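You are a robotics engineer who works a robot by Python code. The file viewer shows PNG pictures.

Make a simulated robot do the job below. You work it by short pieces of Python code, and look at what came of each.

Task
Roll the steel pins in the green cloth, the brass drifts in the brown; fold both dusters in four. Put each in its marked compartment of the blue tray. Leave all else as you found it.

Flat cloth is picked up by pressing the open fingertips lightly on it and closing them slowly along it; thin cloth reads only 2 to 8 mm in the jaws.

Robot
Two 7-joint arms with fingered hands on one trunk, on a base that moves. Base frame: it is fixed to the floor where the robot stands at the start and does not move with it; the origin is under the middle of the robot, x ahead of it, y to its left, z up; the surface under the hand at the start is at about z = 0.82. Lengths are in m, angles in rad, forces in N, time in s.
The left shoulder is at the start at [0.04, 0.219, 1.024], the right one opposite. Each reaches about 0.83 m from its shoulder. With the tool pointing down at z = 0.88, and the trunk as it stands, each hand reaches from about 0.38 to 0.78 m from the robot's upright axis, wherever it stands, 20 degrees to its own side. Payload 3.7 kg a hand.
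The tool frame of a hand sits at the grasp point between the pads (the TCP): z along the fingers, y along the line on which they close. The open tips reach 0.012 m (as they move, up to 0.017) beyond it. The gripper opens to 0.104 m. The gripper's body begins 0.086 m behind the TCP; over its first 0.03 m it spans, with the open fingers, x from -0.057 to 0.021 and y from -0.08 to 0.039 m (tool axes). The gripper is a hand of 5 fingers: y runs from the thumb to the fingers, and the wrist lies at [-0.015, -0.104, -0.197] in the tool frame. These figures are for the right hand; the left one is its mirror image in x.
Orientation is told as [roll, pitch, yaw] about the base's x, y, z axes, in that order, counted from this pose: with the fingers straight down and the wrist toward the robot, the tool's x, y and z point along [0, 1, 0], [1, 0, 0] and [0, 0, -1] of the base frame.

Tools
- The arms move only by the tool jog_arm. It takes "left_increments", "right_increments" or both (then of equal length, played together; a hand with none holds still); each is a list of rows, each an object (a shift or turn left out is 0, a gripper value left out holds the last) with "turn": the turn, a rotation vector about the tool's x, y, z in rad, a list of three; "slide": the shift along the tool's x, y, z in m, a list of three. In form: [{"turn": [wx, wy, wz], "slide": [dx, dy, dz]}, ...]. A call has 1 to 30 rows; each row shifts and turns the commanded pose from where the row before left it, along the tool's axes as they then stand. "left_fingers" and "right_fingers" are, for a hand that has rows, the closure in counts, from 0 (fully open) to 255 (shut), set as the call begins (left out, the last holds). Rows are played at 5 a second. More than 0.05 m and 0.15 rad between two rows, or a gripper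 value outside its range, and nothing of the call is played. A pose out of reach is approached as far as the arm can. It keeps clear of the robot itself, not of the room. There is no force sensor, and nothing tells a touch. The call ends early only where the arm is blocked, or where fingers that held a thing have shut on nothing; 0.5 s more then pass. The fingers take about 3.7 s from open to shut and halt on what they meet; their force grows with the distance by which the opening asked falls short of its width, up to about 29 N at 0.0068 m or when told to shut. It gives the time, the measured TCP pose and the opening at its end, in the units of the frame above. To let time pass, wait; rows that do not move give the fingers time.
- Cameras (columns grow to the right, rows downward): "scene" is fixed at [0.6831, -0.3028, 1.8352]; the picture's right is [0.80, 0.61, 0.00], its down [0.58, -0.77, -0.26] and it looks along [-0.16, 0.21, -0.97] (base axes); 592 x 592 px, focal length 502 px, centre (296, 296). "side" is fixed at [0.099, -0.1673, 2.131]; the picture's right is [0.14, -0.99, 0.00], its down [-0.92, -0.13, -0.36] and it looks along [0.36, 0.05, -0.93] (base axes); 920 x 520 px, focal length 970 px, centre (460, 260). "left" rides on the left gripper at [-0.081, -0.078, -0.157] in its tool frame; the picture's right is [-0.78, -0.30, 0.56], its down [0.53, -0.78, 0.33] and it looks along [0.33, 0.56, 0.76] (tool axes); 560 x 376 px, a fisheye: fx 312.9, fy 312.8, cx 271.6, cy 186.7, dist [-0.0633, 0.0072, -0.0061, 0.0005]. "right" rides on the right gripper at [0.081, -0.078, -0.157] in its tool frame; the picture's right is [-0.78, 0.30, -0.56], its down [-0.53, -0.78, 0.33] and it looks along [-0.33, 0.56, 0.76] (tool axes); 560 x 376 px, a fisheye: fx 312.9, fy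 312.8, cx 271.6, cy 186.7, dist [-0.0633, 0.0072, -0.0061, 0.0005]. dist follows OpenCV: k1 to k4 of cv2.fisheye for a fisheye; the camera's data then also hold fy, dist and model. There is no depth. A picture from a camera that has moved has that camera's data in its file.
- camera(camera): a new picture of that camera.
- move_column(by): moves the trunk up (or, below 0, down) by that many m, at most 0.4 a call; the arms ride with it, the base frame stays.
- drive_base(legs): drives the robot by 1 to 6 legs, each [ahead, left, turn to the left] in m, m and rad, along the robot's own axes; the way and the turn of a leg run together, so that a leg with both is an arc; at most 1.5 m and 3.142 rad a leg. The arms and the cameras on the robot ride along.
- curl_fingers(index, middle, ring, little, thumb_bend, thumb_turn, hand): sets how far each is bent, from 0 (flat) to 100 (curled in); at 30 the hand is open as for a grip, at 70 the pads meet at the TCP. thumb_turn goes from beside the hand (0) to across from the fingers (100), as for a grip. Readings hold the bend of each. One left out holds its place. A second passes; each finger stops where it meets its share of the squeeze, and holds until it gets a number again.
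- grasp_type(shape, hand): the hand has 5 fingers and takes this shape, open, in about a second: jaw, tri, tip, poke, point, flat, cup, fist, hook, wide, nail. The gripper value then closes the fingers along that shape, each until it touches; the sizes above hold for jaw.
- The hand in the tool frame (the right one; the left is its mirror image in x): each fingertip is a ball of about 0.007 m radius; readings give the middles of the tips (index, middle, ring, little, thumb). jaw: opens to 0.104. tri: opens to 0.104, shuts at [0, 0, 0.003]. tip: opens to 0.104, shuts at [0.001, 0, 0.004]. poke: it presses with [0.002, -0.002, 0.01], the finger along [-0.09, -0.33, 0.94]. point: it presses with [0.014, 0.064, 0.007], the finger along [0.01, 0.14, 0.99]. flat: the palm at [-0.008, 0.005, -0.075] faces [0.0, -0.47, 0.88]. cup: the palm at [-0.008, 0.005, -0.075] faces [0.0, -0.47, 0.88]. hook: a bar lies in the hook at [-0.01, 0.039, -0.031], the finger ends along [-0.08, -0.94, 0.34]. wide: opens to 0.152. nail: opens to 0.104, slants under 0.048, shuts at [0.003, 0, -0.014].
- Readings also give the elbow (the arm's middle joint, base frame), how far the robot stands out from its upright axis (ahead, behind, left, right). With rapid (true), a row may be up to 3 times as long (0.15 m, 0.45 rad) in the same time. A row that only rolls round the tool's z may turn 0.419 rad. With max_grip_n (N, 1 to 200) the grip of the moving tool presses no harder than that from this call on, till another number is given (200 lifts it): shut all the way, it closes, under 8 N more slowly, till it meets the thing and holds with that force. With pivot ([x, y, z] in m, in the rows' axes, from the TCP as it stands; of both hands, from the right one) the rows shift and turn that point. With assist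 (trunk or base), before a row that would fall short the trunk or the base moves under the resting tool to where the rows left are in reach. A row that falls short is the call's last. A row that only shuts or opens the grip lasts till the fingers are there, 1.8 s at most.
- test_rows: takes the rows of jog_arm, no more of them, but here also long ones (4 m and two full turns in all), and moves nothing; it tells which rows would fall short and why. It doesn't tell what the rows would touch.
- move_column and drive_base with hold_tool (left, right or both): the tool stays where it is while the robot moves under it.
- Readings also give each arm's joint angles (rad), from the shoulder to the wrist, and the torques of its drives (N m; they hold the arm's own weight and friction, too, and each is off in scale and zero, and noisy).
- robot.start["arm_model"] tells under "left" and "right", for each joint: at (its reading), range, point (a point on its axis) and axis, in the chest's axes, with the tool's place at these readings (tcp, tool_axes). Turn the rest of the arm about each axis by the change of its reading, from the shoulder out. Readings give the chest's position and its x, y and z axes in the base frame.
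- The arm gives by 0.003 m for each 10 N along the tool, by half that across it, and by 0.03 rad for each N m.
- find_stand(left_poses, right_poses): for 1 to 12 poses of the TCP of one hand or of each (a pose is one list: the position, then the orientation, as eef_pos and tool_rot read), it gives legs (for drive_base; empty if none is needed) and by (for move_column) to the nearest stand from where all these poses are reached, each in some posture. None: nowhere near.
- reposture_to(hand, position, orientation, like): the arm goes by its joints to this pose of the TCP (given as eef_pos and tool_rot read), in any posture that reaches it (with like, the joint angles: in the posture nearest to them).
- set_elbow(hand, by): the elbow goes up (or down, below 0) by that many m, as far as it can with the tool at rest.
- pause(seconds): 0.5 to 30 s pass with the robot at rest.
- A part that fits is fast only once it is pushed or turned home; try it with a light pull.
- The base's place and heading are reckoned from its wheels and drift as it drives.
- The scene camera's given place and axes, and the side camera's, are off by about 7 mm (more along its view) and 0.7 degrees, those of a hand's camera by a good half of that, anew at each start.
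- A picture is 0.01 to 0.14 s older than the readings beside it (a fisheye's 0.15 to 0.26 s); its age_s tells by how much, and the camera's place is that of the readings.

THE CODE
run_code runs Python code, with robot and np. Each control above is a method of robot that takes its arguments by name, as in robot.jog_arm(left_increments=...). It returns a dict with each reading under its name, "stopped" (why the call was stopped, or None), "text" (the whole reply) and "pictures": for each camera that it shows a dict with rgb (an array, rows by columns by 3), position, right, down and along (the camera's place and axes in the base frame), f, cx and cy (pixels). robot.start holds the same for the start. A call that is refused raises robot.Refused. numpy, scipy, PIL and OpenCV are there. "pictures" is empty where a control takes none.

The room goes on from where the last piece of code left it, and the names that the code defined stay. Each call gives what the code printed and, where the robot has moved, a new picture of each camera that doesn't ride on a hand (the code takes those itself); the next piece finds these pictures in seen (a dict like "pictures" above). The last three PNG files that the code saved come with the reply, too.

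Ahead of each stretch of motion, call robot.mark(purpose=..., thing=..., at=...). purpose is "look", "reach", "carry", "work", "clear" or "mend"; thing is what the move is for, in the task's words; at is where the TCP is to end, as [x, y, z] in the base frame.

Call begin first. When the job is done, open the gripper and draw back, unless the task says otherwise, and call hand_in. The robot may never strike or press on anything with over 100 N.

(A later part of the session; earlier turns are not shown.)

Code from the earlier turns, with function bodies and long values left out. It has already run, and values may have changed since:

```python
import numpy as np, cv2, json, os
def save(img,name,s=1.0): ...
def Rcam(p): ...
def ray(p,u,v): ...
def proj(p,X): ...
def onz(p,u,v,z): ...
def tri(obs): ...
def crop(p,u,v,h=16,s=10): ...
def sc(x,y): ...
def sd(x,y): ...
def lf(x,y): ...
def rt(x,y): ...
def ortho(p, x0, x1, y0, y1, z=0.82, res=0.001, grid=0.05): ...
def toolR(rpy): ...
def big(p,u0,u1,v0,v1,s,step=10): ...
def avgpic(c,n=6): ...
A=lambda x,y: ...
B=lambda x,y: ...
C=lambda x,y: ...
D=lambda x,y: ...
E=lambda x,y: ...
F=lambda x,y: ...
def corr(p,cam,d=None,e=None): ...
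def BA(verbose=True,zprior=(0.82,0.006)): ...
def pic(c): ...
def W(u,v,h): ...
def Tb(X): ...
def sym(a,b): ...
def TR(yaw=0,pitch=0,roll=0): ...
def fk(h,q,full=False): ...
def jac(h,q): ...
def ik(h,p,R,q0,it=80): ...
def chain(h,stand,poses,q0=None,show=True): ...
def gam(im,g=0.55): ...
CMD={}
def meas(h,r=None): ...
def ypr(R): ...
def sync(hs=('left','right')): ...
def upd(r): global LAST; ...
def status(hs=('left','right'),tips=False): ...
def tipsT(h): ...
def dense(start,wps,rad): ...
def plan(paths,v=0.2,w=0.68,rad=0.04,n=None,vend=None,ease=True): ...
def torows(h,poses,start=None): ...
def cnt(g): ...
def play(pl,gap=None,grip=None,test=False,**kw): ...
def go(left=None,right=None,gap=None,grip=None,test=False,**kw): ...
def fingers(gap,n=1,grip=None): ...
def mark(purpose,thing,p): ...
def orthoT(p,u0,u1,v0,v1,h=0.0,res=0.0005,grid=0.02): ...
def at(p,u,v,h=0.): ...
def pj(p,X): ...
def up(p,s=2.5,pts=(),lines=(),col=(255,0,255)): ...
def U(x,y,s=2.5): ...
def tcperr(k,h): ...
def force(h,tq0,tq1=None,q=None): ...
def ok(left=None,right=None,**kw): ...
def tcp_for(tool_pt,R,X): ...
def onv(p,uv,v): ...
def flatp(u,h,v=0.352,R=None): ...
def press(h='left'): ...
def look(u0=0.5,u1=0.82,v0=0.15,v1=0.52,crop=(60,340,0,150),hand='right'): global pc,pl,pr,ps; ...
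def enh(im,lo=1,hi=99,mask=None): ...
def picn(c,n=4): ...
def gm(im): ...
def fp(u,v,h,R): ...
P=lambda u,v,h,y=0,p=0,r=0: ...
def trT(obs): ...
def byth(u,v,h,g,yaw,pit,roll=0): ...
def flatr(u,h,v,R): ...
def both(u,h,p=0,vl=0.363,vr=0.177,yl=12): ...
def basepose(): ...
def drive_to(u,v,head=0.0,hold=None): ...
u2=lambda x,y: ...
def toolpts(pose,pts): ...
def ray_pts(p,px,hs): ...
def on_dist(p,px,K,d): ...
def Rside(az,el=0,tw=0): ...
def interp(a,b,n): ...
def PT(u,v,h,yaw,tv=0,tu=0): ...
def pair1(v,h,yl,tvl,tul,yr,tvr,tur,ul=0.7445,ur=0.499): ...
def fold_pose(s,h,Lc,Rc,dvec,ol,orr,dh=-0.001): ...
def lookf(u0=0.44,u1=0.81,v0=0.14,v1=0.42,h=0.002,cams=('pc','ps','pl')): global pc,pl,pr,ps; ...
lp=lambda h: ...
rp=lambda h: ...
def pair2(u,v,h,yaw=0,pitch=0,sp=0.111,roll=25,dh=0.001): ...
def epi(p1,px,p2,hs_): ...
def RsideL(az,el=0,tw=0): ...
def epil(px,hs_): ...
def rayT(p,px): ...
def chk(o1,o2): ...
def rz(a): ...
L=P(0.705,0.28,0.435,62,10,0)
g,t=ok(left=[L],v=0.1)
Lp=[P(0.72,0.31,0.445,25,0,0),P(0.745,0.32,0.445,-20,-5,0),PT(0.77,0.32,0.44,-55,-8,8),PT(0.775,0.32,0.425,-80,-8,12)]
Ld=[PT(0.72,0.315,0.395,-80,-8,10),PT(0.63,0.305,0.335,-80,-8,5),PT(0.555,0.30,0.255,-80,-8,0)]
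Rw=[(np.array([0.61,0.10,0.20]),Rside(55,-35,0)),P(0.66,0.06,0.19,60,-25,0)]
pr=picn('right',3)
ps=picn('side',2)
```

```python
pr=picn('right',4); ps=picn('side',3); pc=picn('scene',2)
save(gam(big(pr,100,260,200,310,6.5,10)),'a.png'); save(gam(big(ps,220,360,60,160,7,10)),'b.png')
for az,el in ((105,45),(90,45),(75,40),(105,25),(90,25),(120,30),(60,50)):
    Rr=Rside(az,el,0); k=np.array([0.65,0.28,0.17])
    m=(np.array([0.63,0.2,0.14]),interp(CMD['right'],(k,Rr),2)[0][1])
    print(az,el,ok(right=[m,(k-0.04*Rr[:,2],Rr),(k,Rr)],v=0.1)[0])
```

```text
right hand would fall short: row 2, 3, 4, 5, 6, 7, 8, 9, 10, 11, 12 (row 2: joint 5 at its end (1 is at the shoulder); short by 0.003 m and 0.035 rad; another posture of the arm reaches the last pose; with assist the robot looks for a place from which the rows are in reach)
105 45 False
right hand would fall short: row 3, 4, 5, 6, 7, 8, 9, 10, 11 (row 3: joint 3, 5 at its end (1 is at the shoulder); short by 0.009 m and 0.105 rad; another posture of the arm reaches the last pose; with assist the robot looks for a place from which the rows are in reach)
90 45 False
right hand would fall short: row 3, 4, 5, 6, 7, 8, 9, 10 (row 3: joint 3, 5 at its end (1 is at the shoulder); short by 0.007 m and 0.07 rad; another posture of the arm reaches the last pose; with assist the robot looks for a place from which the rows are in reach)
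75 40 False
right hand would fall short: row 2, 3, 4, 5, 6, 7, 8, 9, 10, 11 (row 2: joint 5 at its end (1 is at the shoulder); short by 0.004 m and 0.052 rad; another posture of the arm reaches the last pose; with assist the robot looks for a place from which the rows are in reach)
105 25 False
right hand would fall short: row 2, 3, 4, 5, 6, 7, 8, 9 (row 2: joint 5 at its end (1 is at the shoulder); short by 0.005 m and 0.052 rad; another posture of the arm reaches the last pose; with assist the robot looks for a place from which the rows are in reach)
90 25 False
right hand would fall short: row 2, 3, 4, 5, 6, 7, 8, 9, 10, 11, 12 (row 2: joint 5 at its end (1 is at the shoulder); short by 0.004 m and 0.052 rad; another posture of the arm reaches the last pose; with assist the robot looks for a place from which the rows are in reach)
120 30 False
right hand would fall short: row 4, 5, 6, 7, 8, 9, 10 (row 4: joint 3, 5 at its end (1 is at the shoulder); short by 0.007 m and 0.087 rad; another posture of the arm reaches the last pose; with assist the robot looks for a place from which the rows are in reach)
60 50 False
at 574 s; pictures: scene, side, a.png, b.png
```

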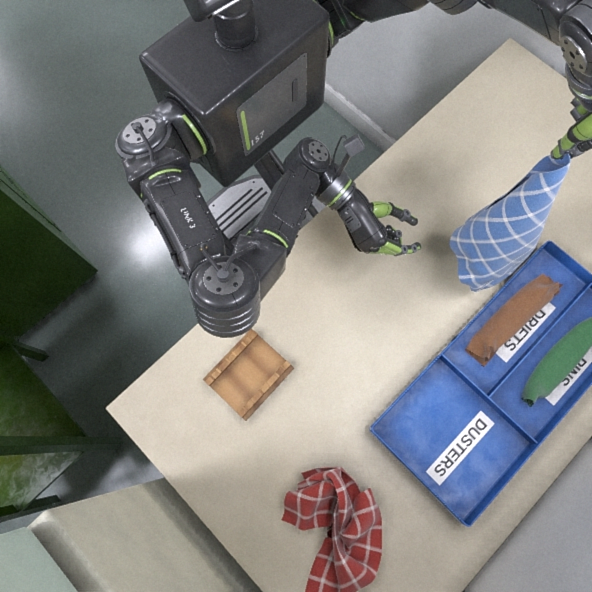

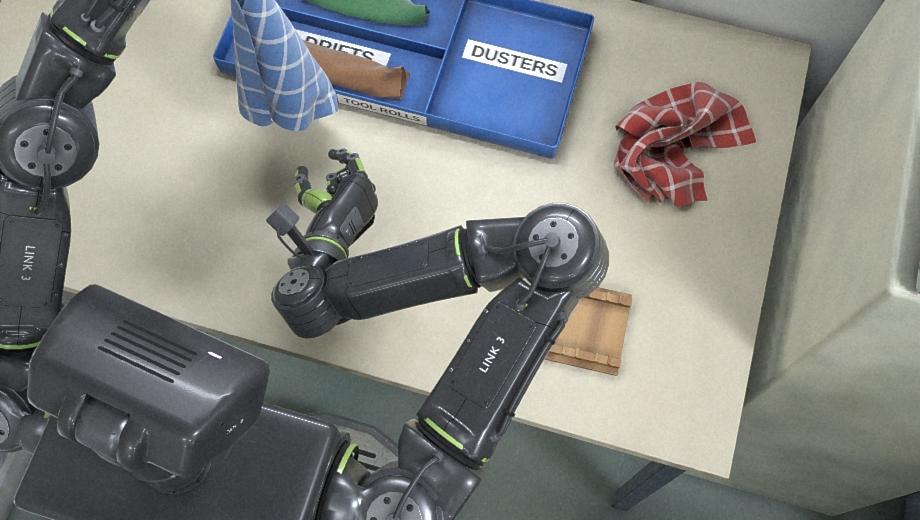

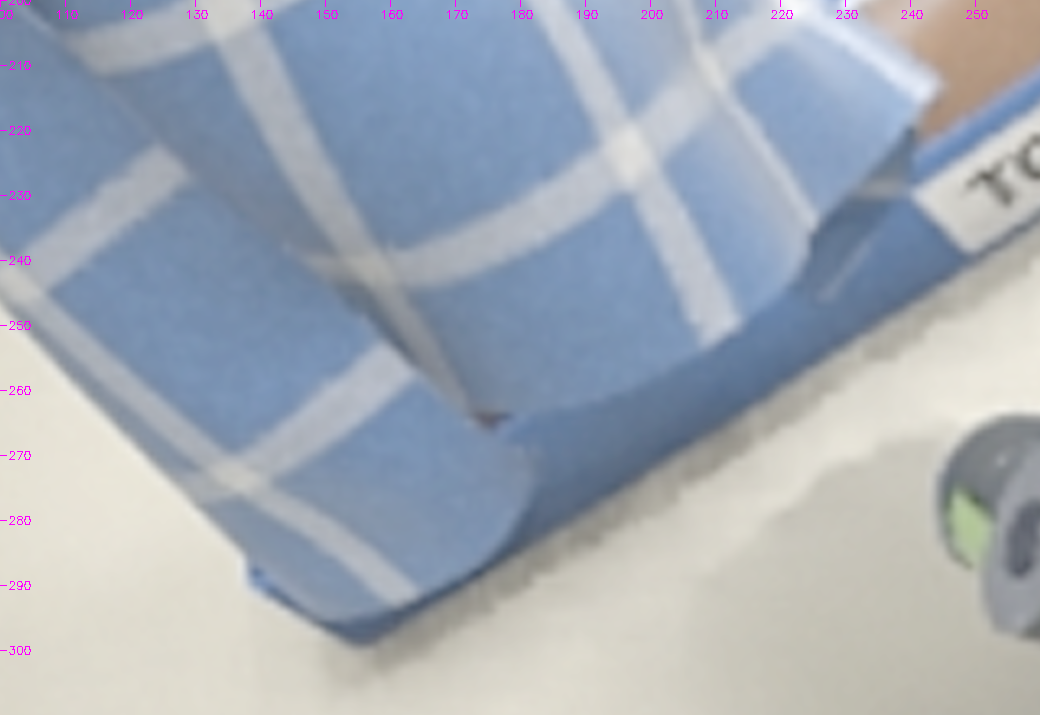

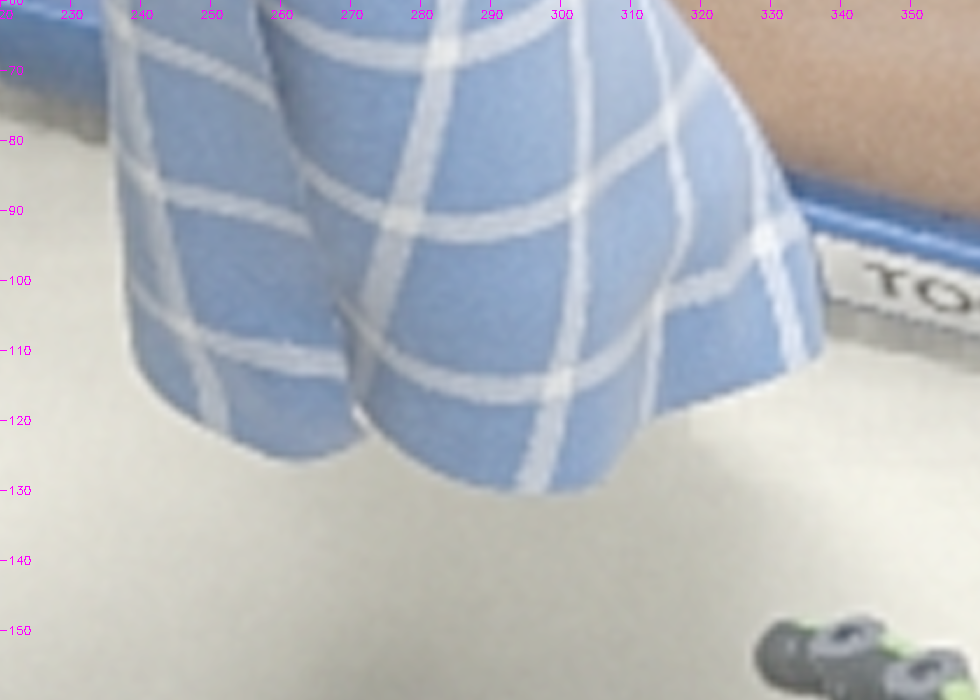

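```python
Ld=[P(0.675,0.265,0.415,62,8,0),P(0.665,0.31,0.385,60,3,0),P(0.66,0.39,0.325,55,-4,0),P(0.66,0.48,0.24,50,-8,0),P(0.66,0.555,0.16,45,-8,0),P(0.66,0.61,0.105,40,-8,0)]
R1=(np.array([0.58,0.09,0.19]),interp(CMD['right'],P(0,0,0,-10,-5,10),2)[0][1]); R2=P(0.56,0.10,0.17,-10,-5,10)
g,t=ok(left=Ld,right=[R1,R2,R2,R2,R2,R2],v=0.1); print(t[:200])
chain('left',(0.176,0.16,1.091,0),Ld)
```

```text
right hand would fall short: row 11 (row 11: joint 4 at its end (1 is at the shoulder); short by 0.008 m and 0.035 rad; another posture of the arm reaches the last pose; with assist the robot looks for a place from which the rows are in reach)
right hand would fall short: row 11 (row 11: joint 4 at its end (1 is at the shoulder); short by 0.008 m and 0.035 rad; another posture of the arm reaches the last pose; with assist the robot looks fo
   left [0.675 0.265 0.415] err 0.000 margin 0.04 [ 2.49  0.05 -2.08  0.87  1.99 -1.97  1.62] elbow [0.42 0.38 0.52]
   left [0.665 0.31  0.385] err 0.000 margin 0.13 [ 2.53  0.23 -2.08  1.22  1.9  -1.88  1.72] elbow [0.4  0.44 0.52]
   left [0.66  0.39  0.325] err 0.000 margin 0.21 [ 2.49  0.53 -2.05  1.64  1.64 -1.8   1.79] elbow [0.39 0.53 0.49]
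   left [0.66 0.48 0.24] err 0.000 margin 0.25 [ 2.29  0.89 -1.98  1.93  1.26 -1.76  1.74] elbow [0.38 0.62 0.41]
   left [0.66  0.555 0.16 ] err 0.000 margin 0.37 [ 1.93  1.2  -1.76  2.01  0.96 -1.64  1.53] elbow [0.34 0.67 0.31]
   left [0.66  0.61  0.105] err 0.000 margin 0.54 [ 1.63  1.37 -1.59  1.97  0.83 -1.41  1.36] elbow [0.3  0.69 0.28]
at 574 s; pictures: scene, side
```

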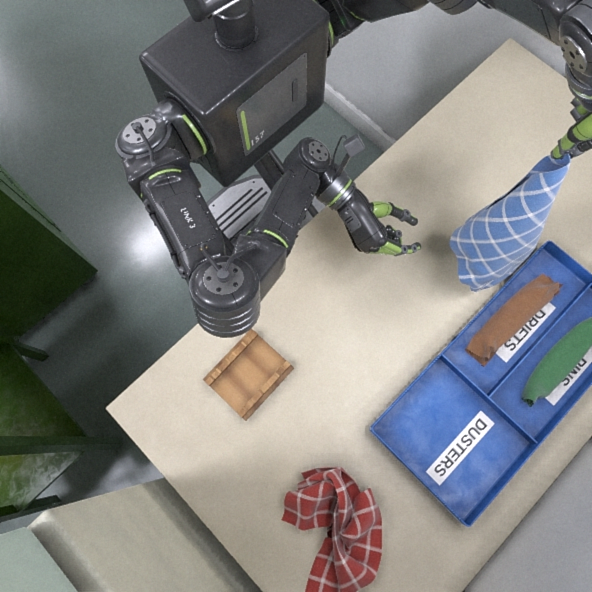

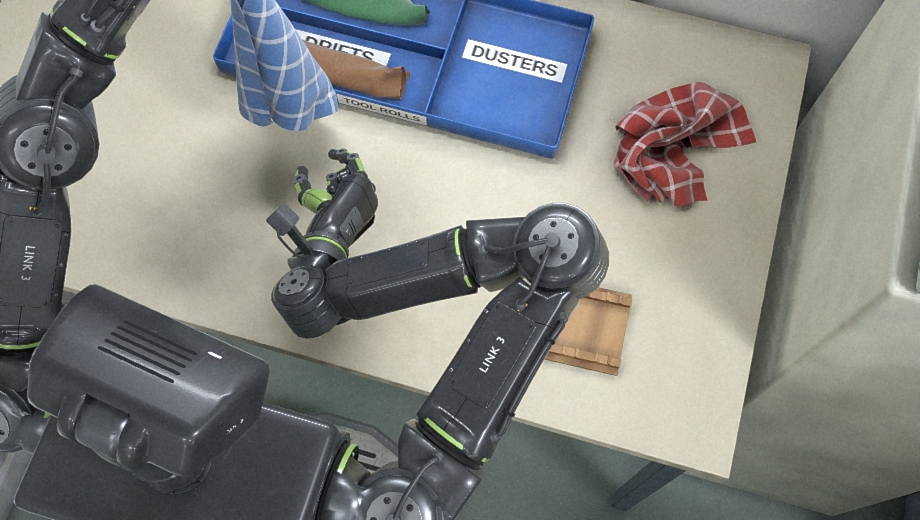

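```python
R1=(np.array([0.615,0.11,0.19]),interp(CMD['right'],P(0,0,0,-10,0,15),2)[0][1]); R2=P(0.60,0.11,0.17,-10,0,15)
g,t=ok(left=Ld,right=[R1,R2],v=0.1)
if g:
    mark('mend','blue duster',Ld[-1][0])
    go(left=Ld[:1],right=[R1],n=7)
    go(left=Ld[1:],right=[R2],v=0.11)
    robot.pause(seconds=1.0); sync()
    status(['left','right'])
    lookf(0.45,0.82,0.1,0.7,0.0,['scene','side'])
```

```text
t 582.0 base [0.176 0.16 ] head -0.1 chest z 1.091
  left [0.6625 0.6102 0.1052] [39.6 -8.2 -0.1] meas-cmd mm [0. 0. 0.] gap 0.0 bend [70.0, 100.0, 100.0, 100.0, 70.0, 100.0] 
      elbow [0.3  0.68 0.31] q [2.121, 1.342, -2.147, 1.977, 0.881, -1.312, 1.428] tq [11.47, -7.86, 7.25, 1.33, -0.87, 0.36, -0.08]
  right [0.5997 0.1107 0.1699] [-10.2  -0.3  14.9] meas-cmd mm [0. 0. 0.] gap 0.0317 bend [58.0, 93.0, 95.0, 96.0, 58.0, 100.0] 
      elbow [ 0.45 -0.22  0.42] q [2.175, 0.588, -1.883, 2.229, -1.866, 1.239, -1.152] tq [12.53, -0.35, 5.85, -2.53, -0.76, -0.06, -0.02]
Traceback (most recent call last):
  File "code240", line 9, in <module>
    lookf(0.45,0.82,0.1,0.7,0.0,['scene','side'])
    ~~~~~^^^^^^^^^^^^^^^^^^^^^^^^^^^^^^^^^^^^^^^^
  File "code190", line 7, in lookf
    save(np.hstack([orthoT(globals()[p],u0,u1,v0,v1,h=h,res=0.00055) for p in cams]),'b.png')
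                           ~~~~~~~~~^^^
KeyError: 'scene'
at 583 s; pictures: scene, side, a.png
```

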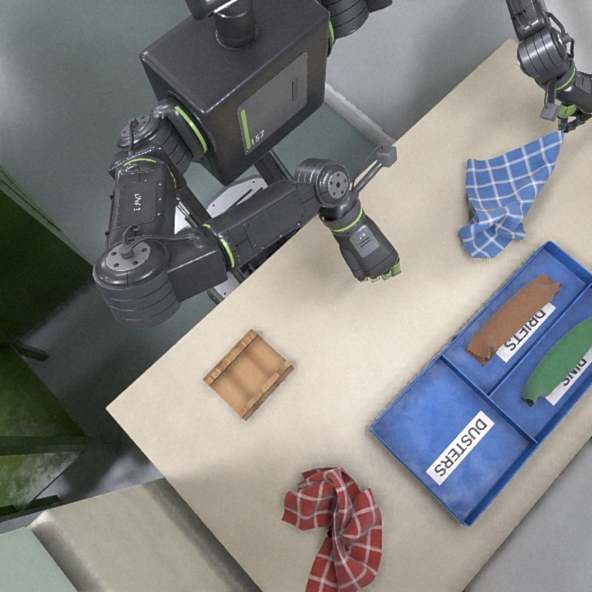

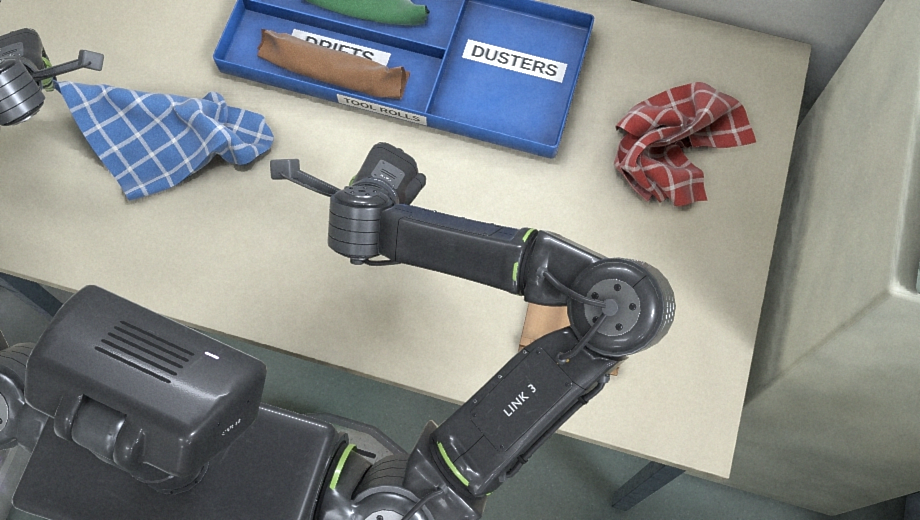

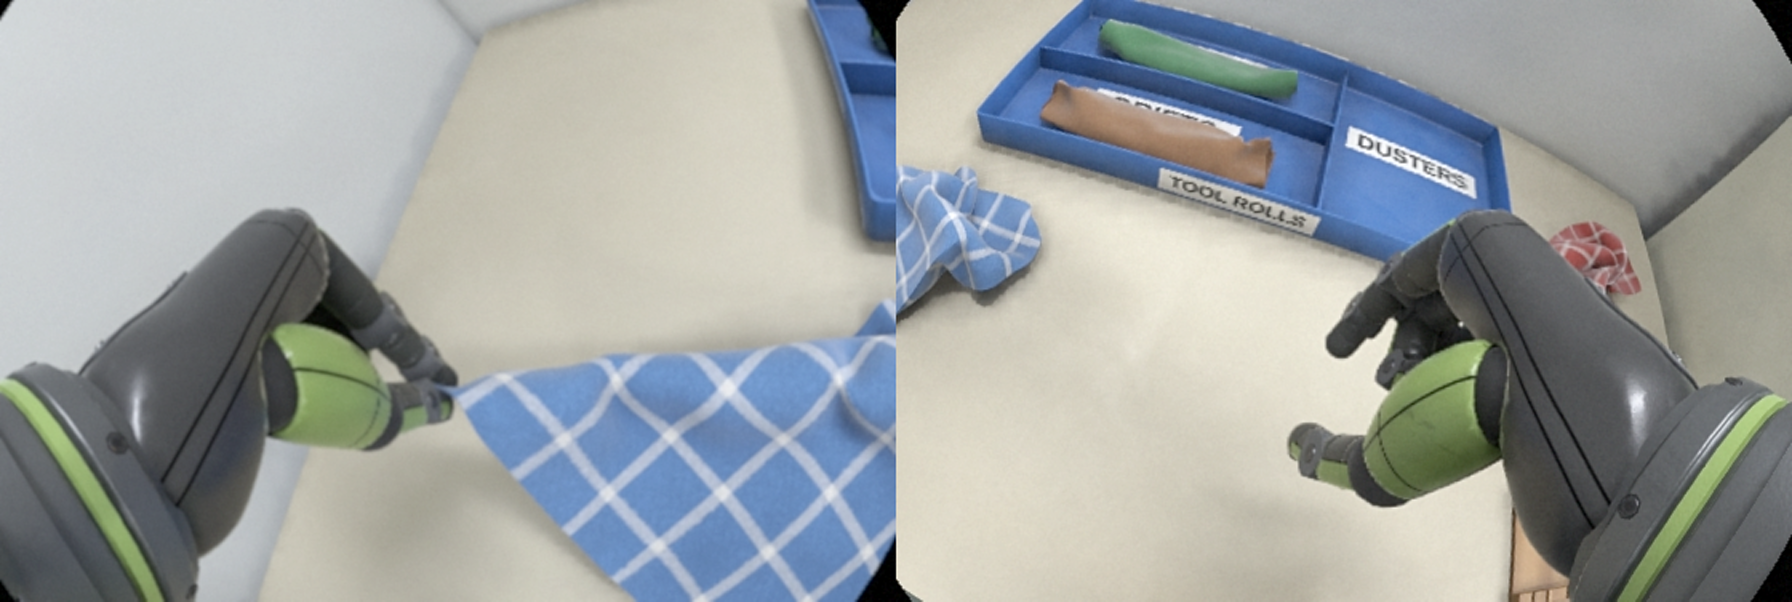

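```python
pc=picn('scene',5); ps=picn('side',5); pl=picn('left',3)
save(orthoT(ps,0.48,0.78,0.25,0.66,h=0.002,res=0.0004),'a.png'); save(orthoT(pc,0.48,0.78,0.25,0.66,h=0.002,res=0.0004),'b.png'); save(gam(pl['rgb']),'c.png',2)
print(trT([(ps,(127,199)),(pc,(467,159))]))
```

```text
[0.5511 0.4778 0.0093]
at 583 s; pictures: a.png, b.png, c.png
```

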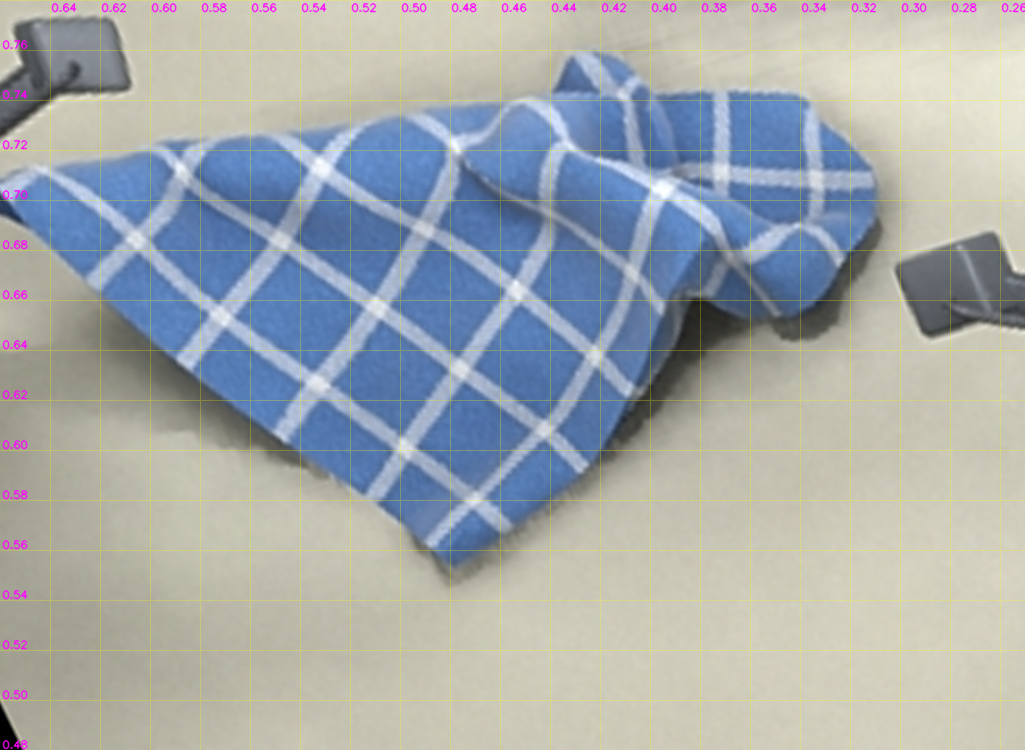

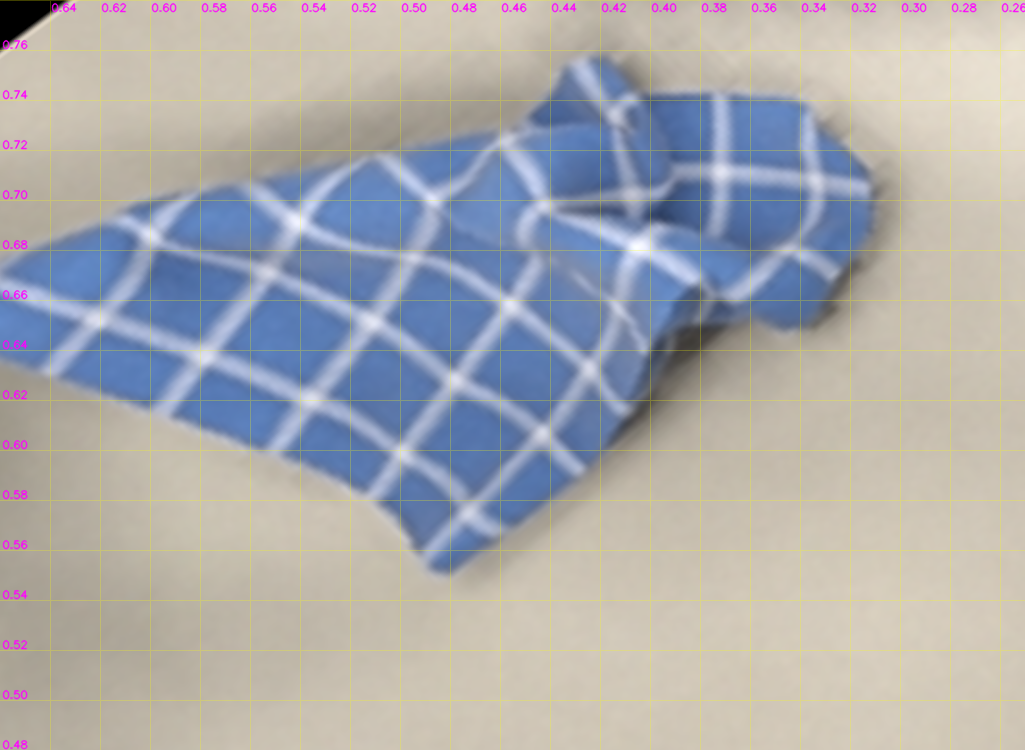

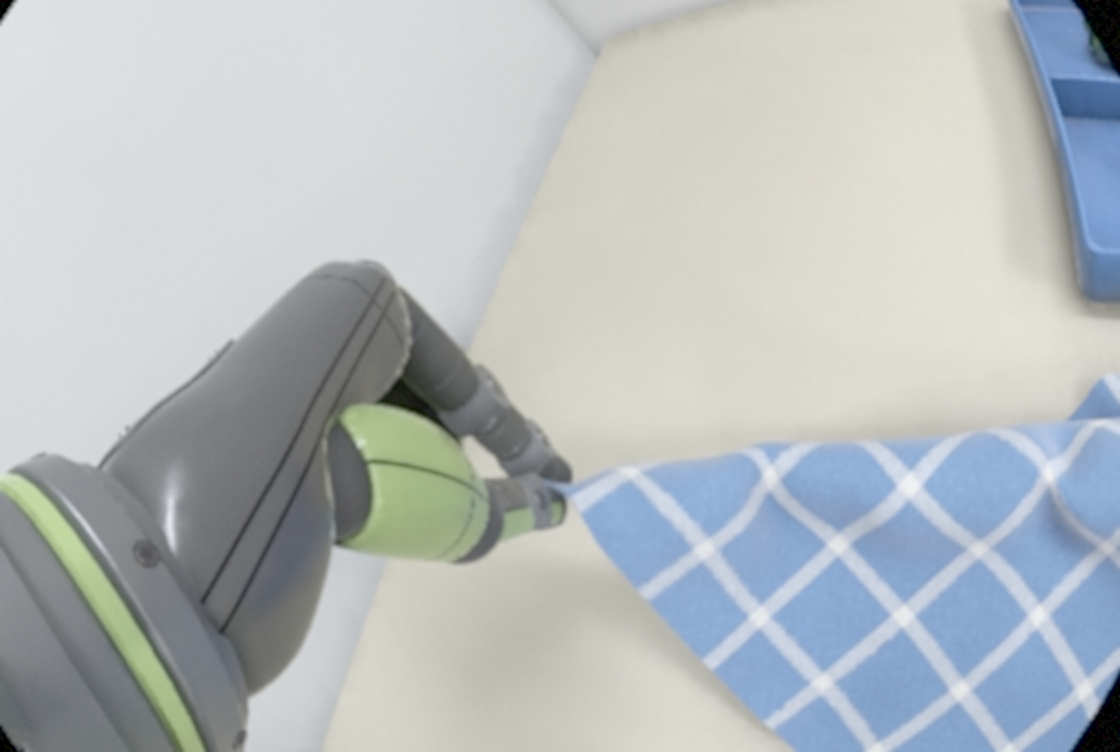

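```python
Ld=[P(0.70,0.645,0.085,35,-12,0),P(0.745,0.68,0.075,30,-15,0)]
chain('left',(0.176,0.16,1.091,0),Ld)
g,t=ok(left=Ld,v=0.06)
if g:
    mark('mend','blue duster',Ld[-1][0])
    go(left=Ld,v=0.06)
    status(['left'])
    pc=picn('scene',3); ps=picn('side',3); pl=picn('left',2)
    save(orthoT(ps,0.50,0.82,0.28,0.70,h=0.002,res=0.0004),'a.png'); save(orthoT(pc,0.50,0.82,0.28,0.70,h=0.002,res=0.0004),'b.png')
```

```text
left [0.7   0.645 0.085] err 0.000 margin 0.71 [ 1.58  1.35 -1.63  1.81  0.76 -1.16  1.26] elbow [0.3  0.69 0.27]
   left [0.745 0.68  0.075] err 0.000 margin 0.94 [ 1.41  1.29 -1.48  1.58  0.75 -0.95  1.09] elbow [0.32 0.68 0.26]
t 585.5 base [0.176 0.16 ] head -0.1 chest z 1.091
  left [0.7444 0.6803 0.0745] [ 30.1 -15.1   0.3] meas-cmd mm [-0.6  0.3 -0.5] gap 0.0 bend [71.0, 100.0, 100.0, 100.0, 70.0, 100.0] 
      elbow [0.32 0.68 0.3 ] q [1.95, 1.265, -2.155, 1.597, 0.799, -0.845, 1.246] tq [14.17, -6.07, 7.97, 1.73, -0.96, 0.58, -0.1]
at 586 s; pictures: scene, side, a.png, b.png
```

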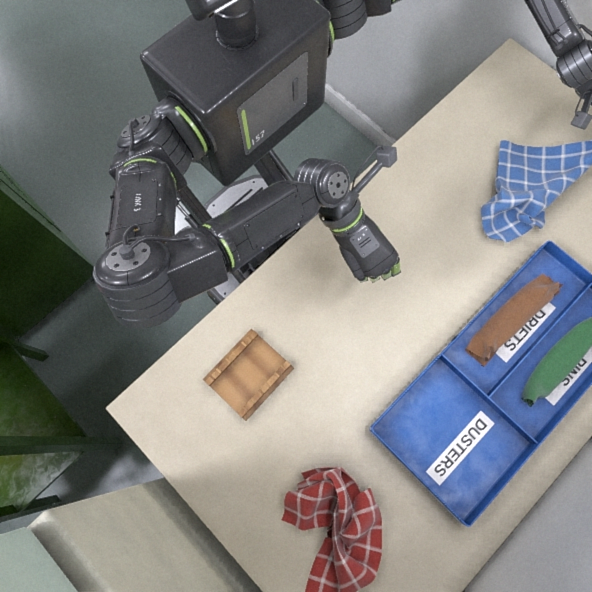

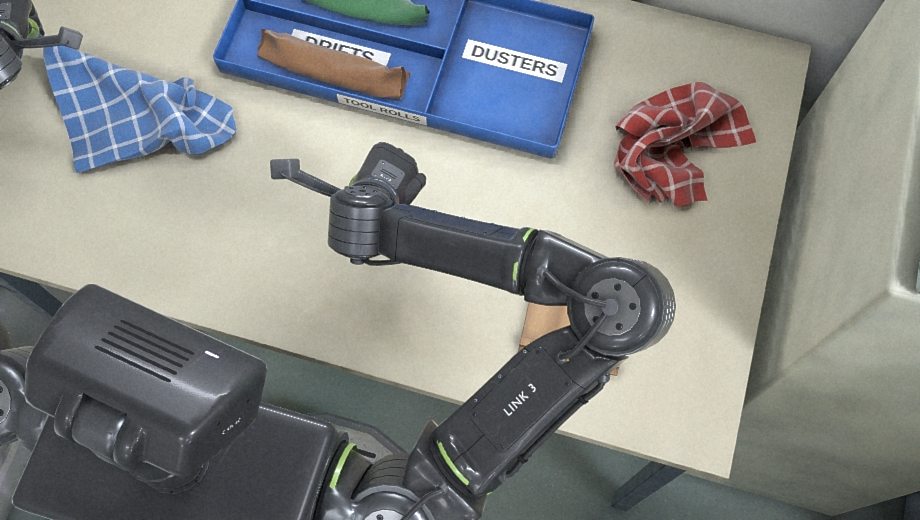

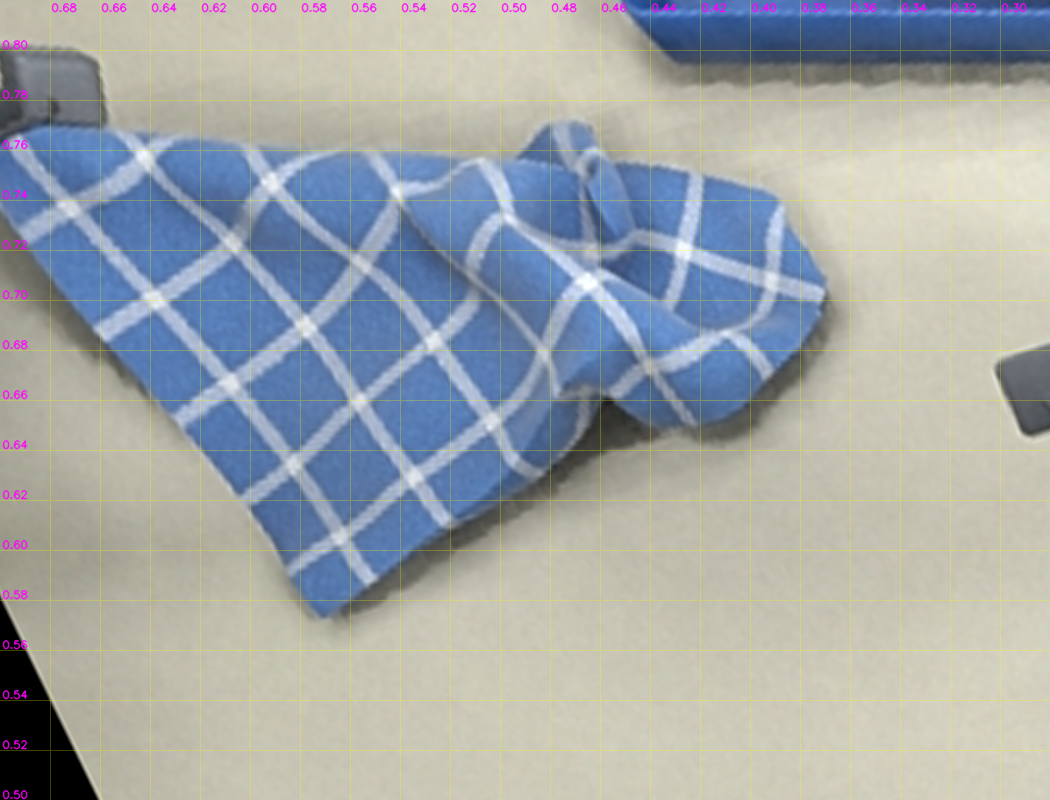

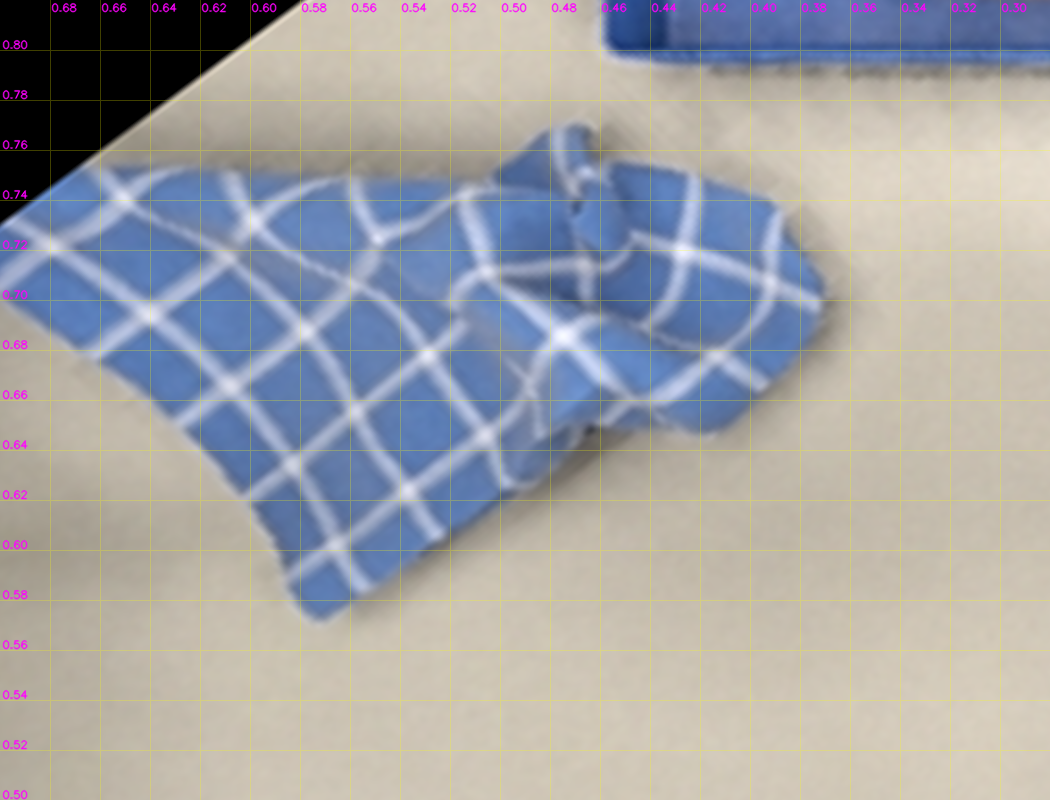

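```python
Ld=[P(0.68,0.63,0.17,30,-12,0),P(0.605,0.55,0.215,30,-8,0),P(0.585,0.44,0.185,30,-5,5),P(0.585,0.35,0.115,30,-2,10),P(0.585,0.295,0.06,30,0,15)]
R2=P(0.60,-0.03,0.16,-10,0,15)
g,t=ok(left=Ld,right=[R2],v=0.1)
if g:
    mark('mend','blue duster',Ld[-1][0])
    go(left=Ld,right=[R2],v=0.11)
    status(['left','right'])
    pc=picn('scene',3); ps=picn('side',3); pl=picn('left',2); pr=picn('right',2)
    save(orthoT(ps,0.48,0.80,0.24,0.66,h=0.002,res=0.0004),'a.png'); save(orthoT(pc,0.48,0.80,0.24,0.66,h=0.002,res=0.0004),'b.png'); save(gam(pl['rgb']),'c.png',2)
```

```text
t 591.7 base [0.176 0.16 ] head -0.1 chest z 1.092
  left [0.5862 0.2945 0.0589] [30.1  0.  15.2] meas-cmd mm [ 1.2 -0.5 -1.1] gap 0.0 bend [71.0, 100.0, 100.0, 100.0, 70.0, 100.0] 
      elbow [0.5  0.48 0.36] q [1.894, 0.396, -1.976, 2.093, 1.288, -1.747, 2.089] tq [17.89, -1.48, 6.56, 1.79, -0.79, -0.42, -0.15]
  right [ 0.6005 -0.031   0.1592] [-10.2   0.1  15.1] meas-cmd mm [ 0.5 -1.  -0.8] gap 0.0317 bend [58.0, 93.0, 95.0, 96.0, 58.0, 100.0] 
      elbow [ 0.35 -0.34  0.36] q [2.208, 1.112, -1.988, 2.332, -1.885, 1.168, -1.571] tq [9.49, -4.63, 6.18, -2.11, -0.66, -0.27, 0.02]
at 592 s; pictures: scene, side, a.png, b.png, c.png
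```

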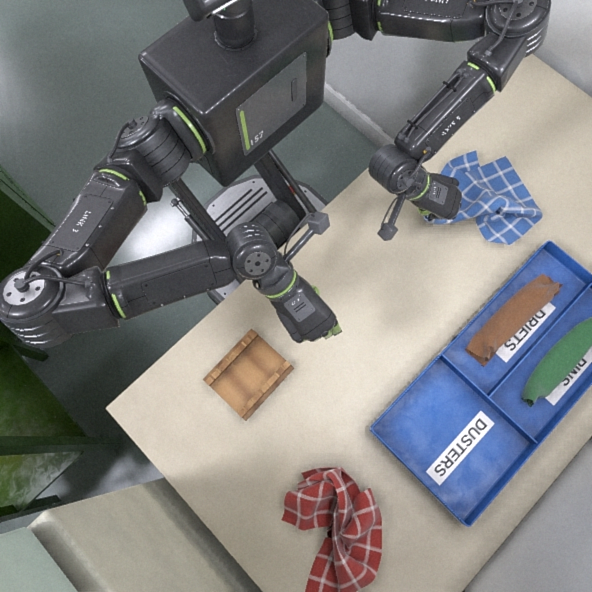

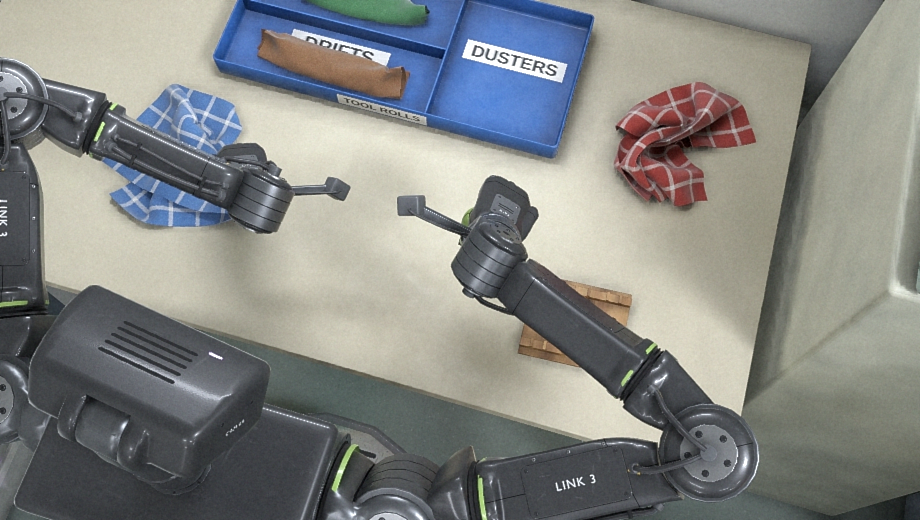

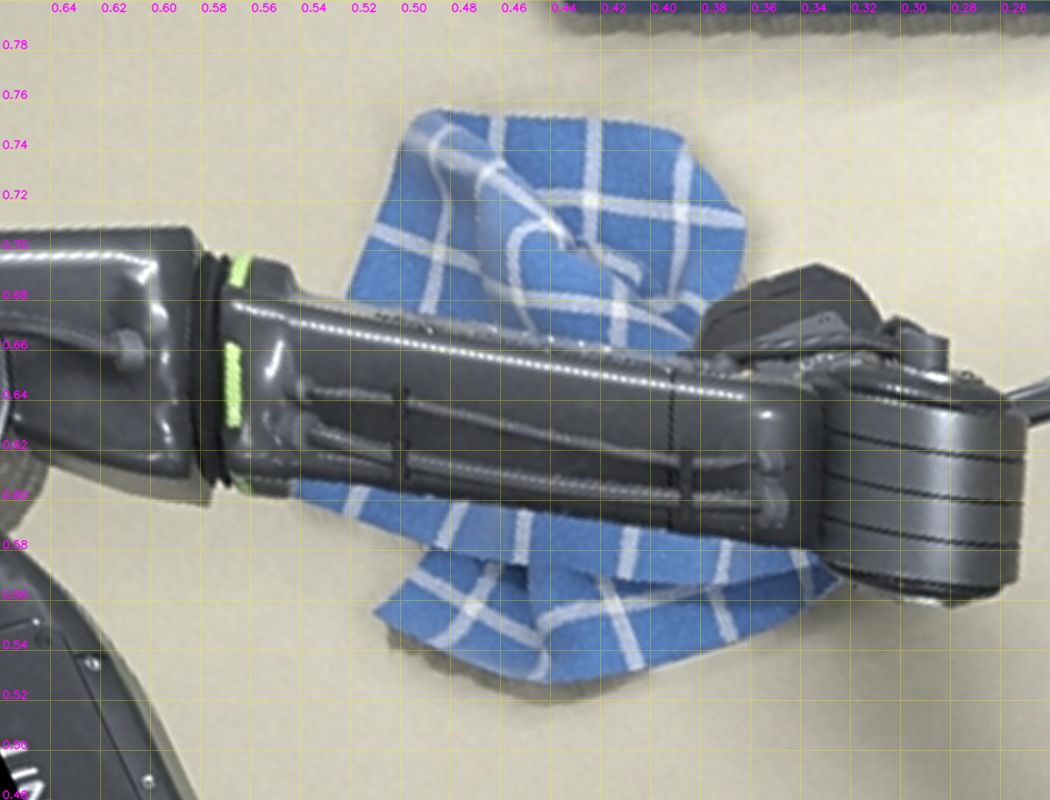

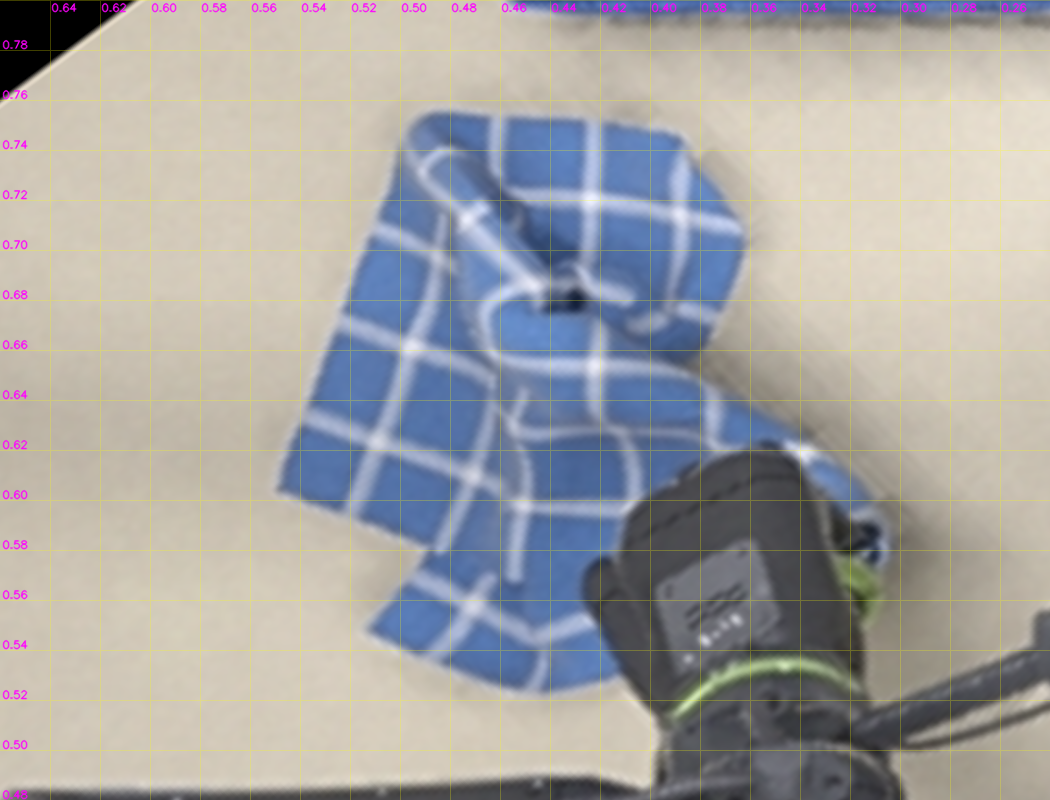

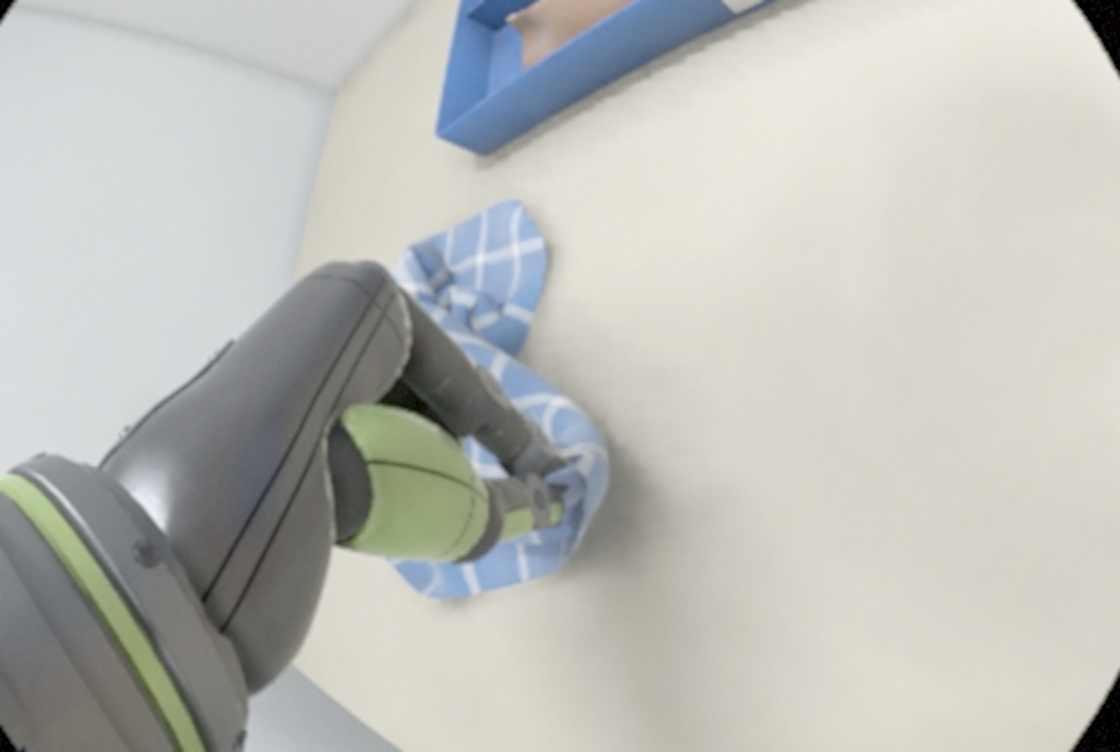

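```python
La=P(0.585,0.272,0.015,30,0,15)
Lb=[P(0.583,0.255,0.045,25,0,12),P(0.595,0.32,0.095,10,0,8),P(0.615,0.45,0.085,-12,0,2),P(0.6256,0.5264,0.045,-21,-0.5,0)]
g,t=ok(left=[La]+Lb,v=0.1)
if g:
    mark('mend','blue duster',La[0])
    go(left=[La],v=0.07)
    fingers({'left':0.031},n=4)
    mark('reach','blue duster (corner)',(0.6256,0.5264,0.009))
    go(left=Lb,v=0.14)
    status(['left'],tips=True)
    pc=picn('scene',3); ps=picn('side',3); pl=picn('left',3); pr=picn('right',2)
    save(orthoT(ps,0.48,0.80,0.22,0.62,h=0.002,res=0.0004),'a.png'); save(orthoT(pc,0.48,0.80,0.22,0.62,h=0.002,res=0.0004),'b.png'); save(orthoT(pl,0.54,0.70,0.44,0.60,h=0.001,res=0.0002),'c.png')
```

```text
t 598.3 base [0.176 0.16 ] head -0.1 chest z 1.091
  left [0.6252 0.5251 0.0447] [-20.8  -0.5   0.3] meas-cmd mm [-0.4 -1.3 -0.3] gap 0.03 bend [57.0, 93.0, 95.0, 96.0, 59.0, 100.0] 
      elbow [0.26 0.69 0.28] q [1.983, 1.477, -2.108, 1.969, 1.445, -0.789, 0.169] tq [9.96, -5.62, 6.87, 2.83, -0.39, 1.13, -0.17]
      tips [[0.6468, 0.5171, 0.0411], [0.625, 0.5348, 0.0913], [0.6269, 0.5512, 0.0995], [0.6304, 0.5623, 0.1069], [0.6024, 0.5343, 0.0414]]
at 598 s; pictures: scene, side, a.png, b.png, c.png
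```

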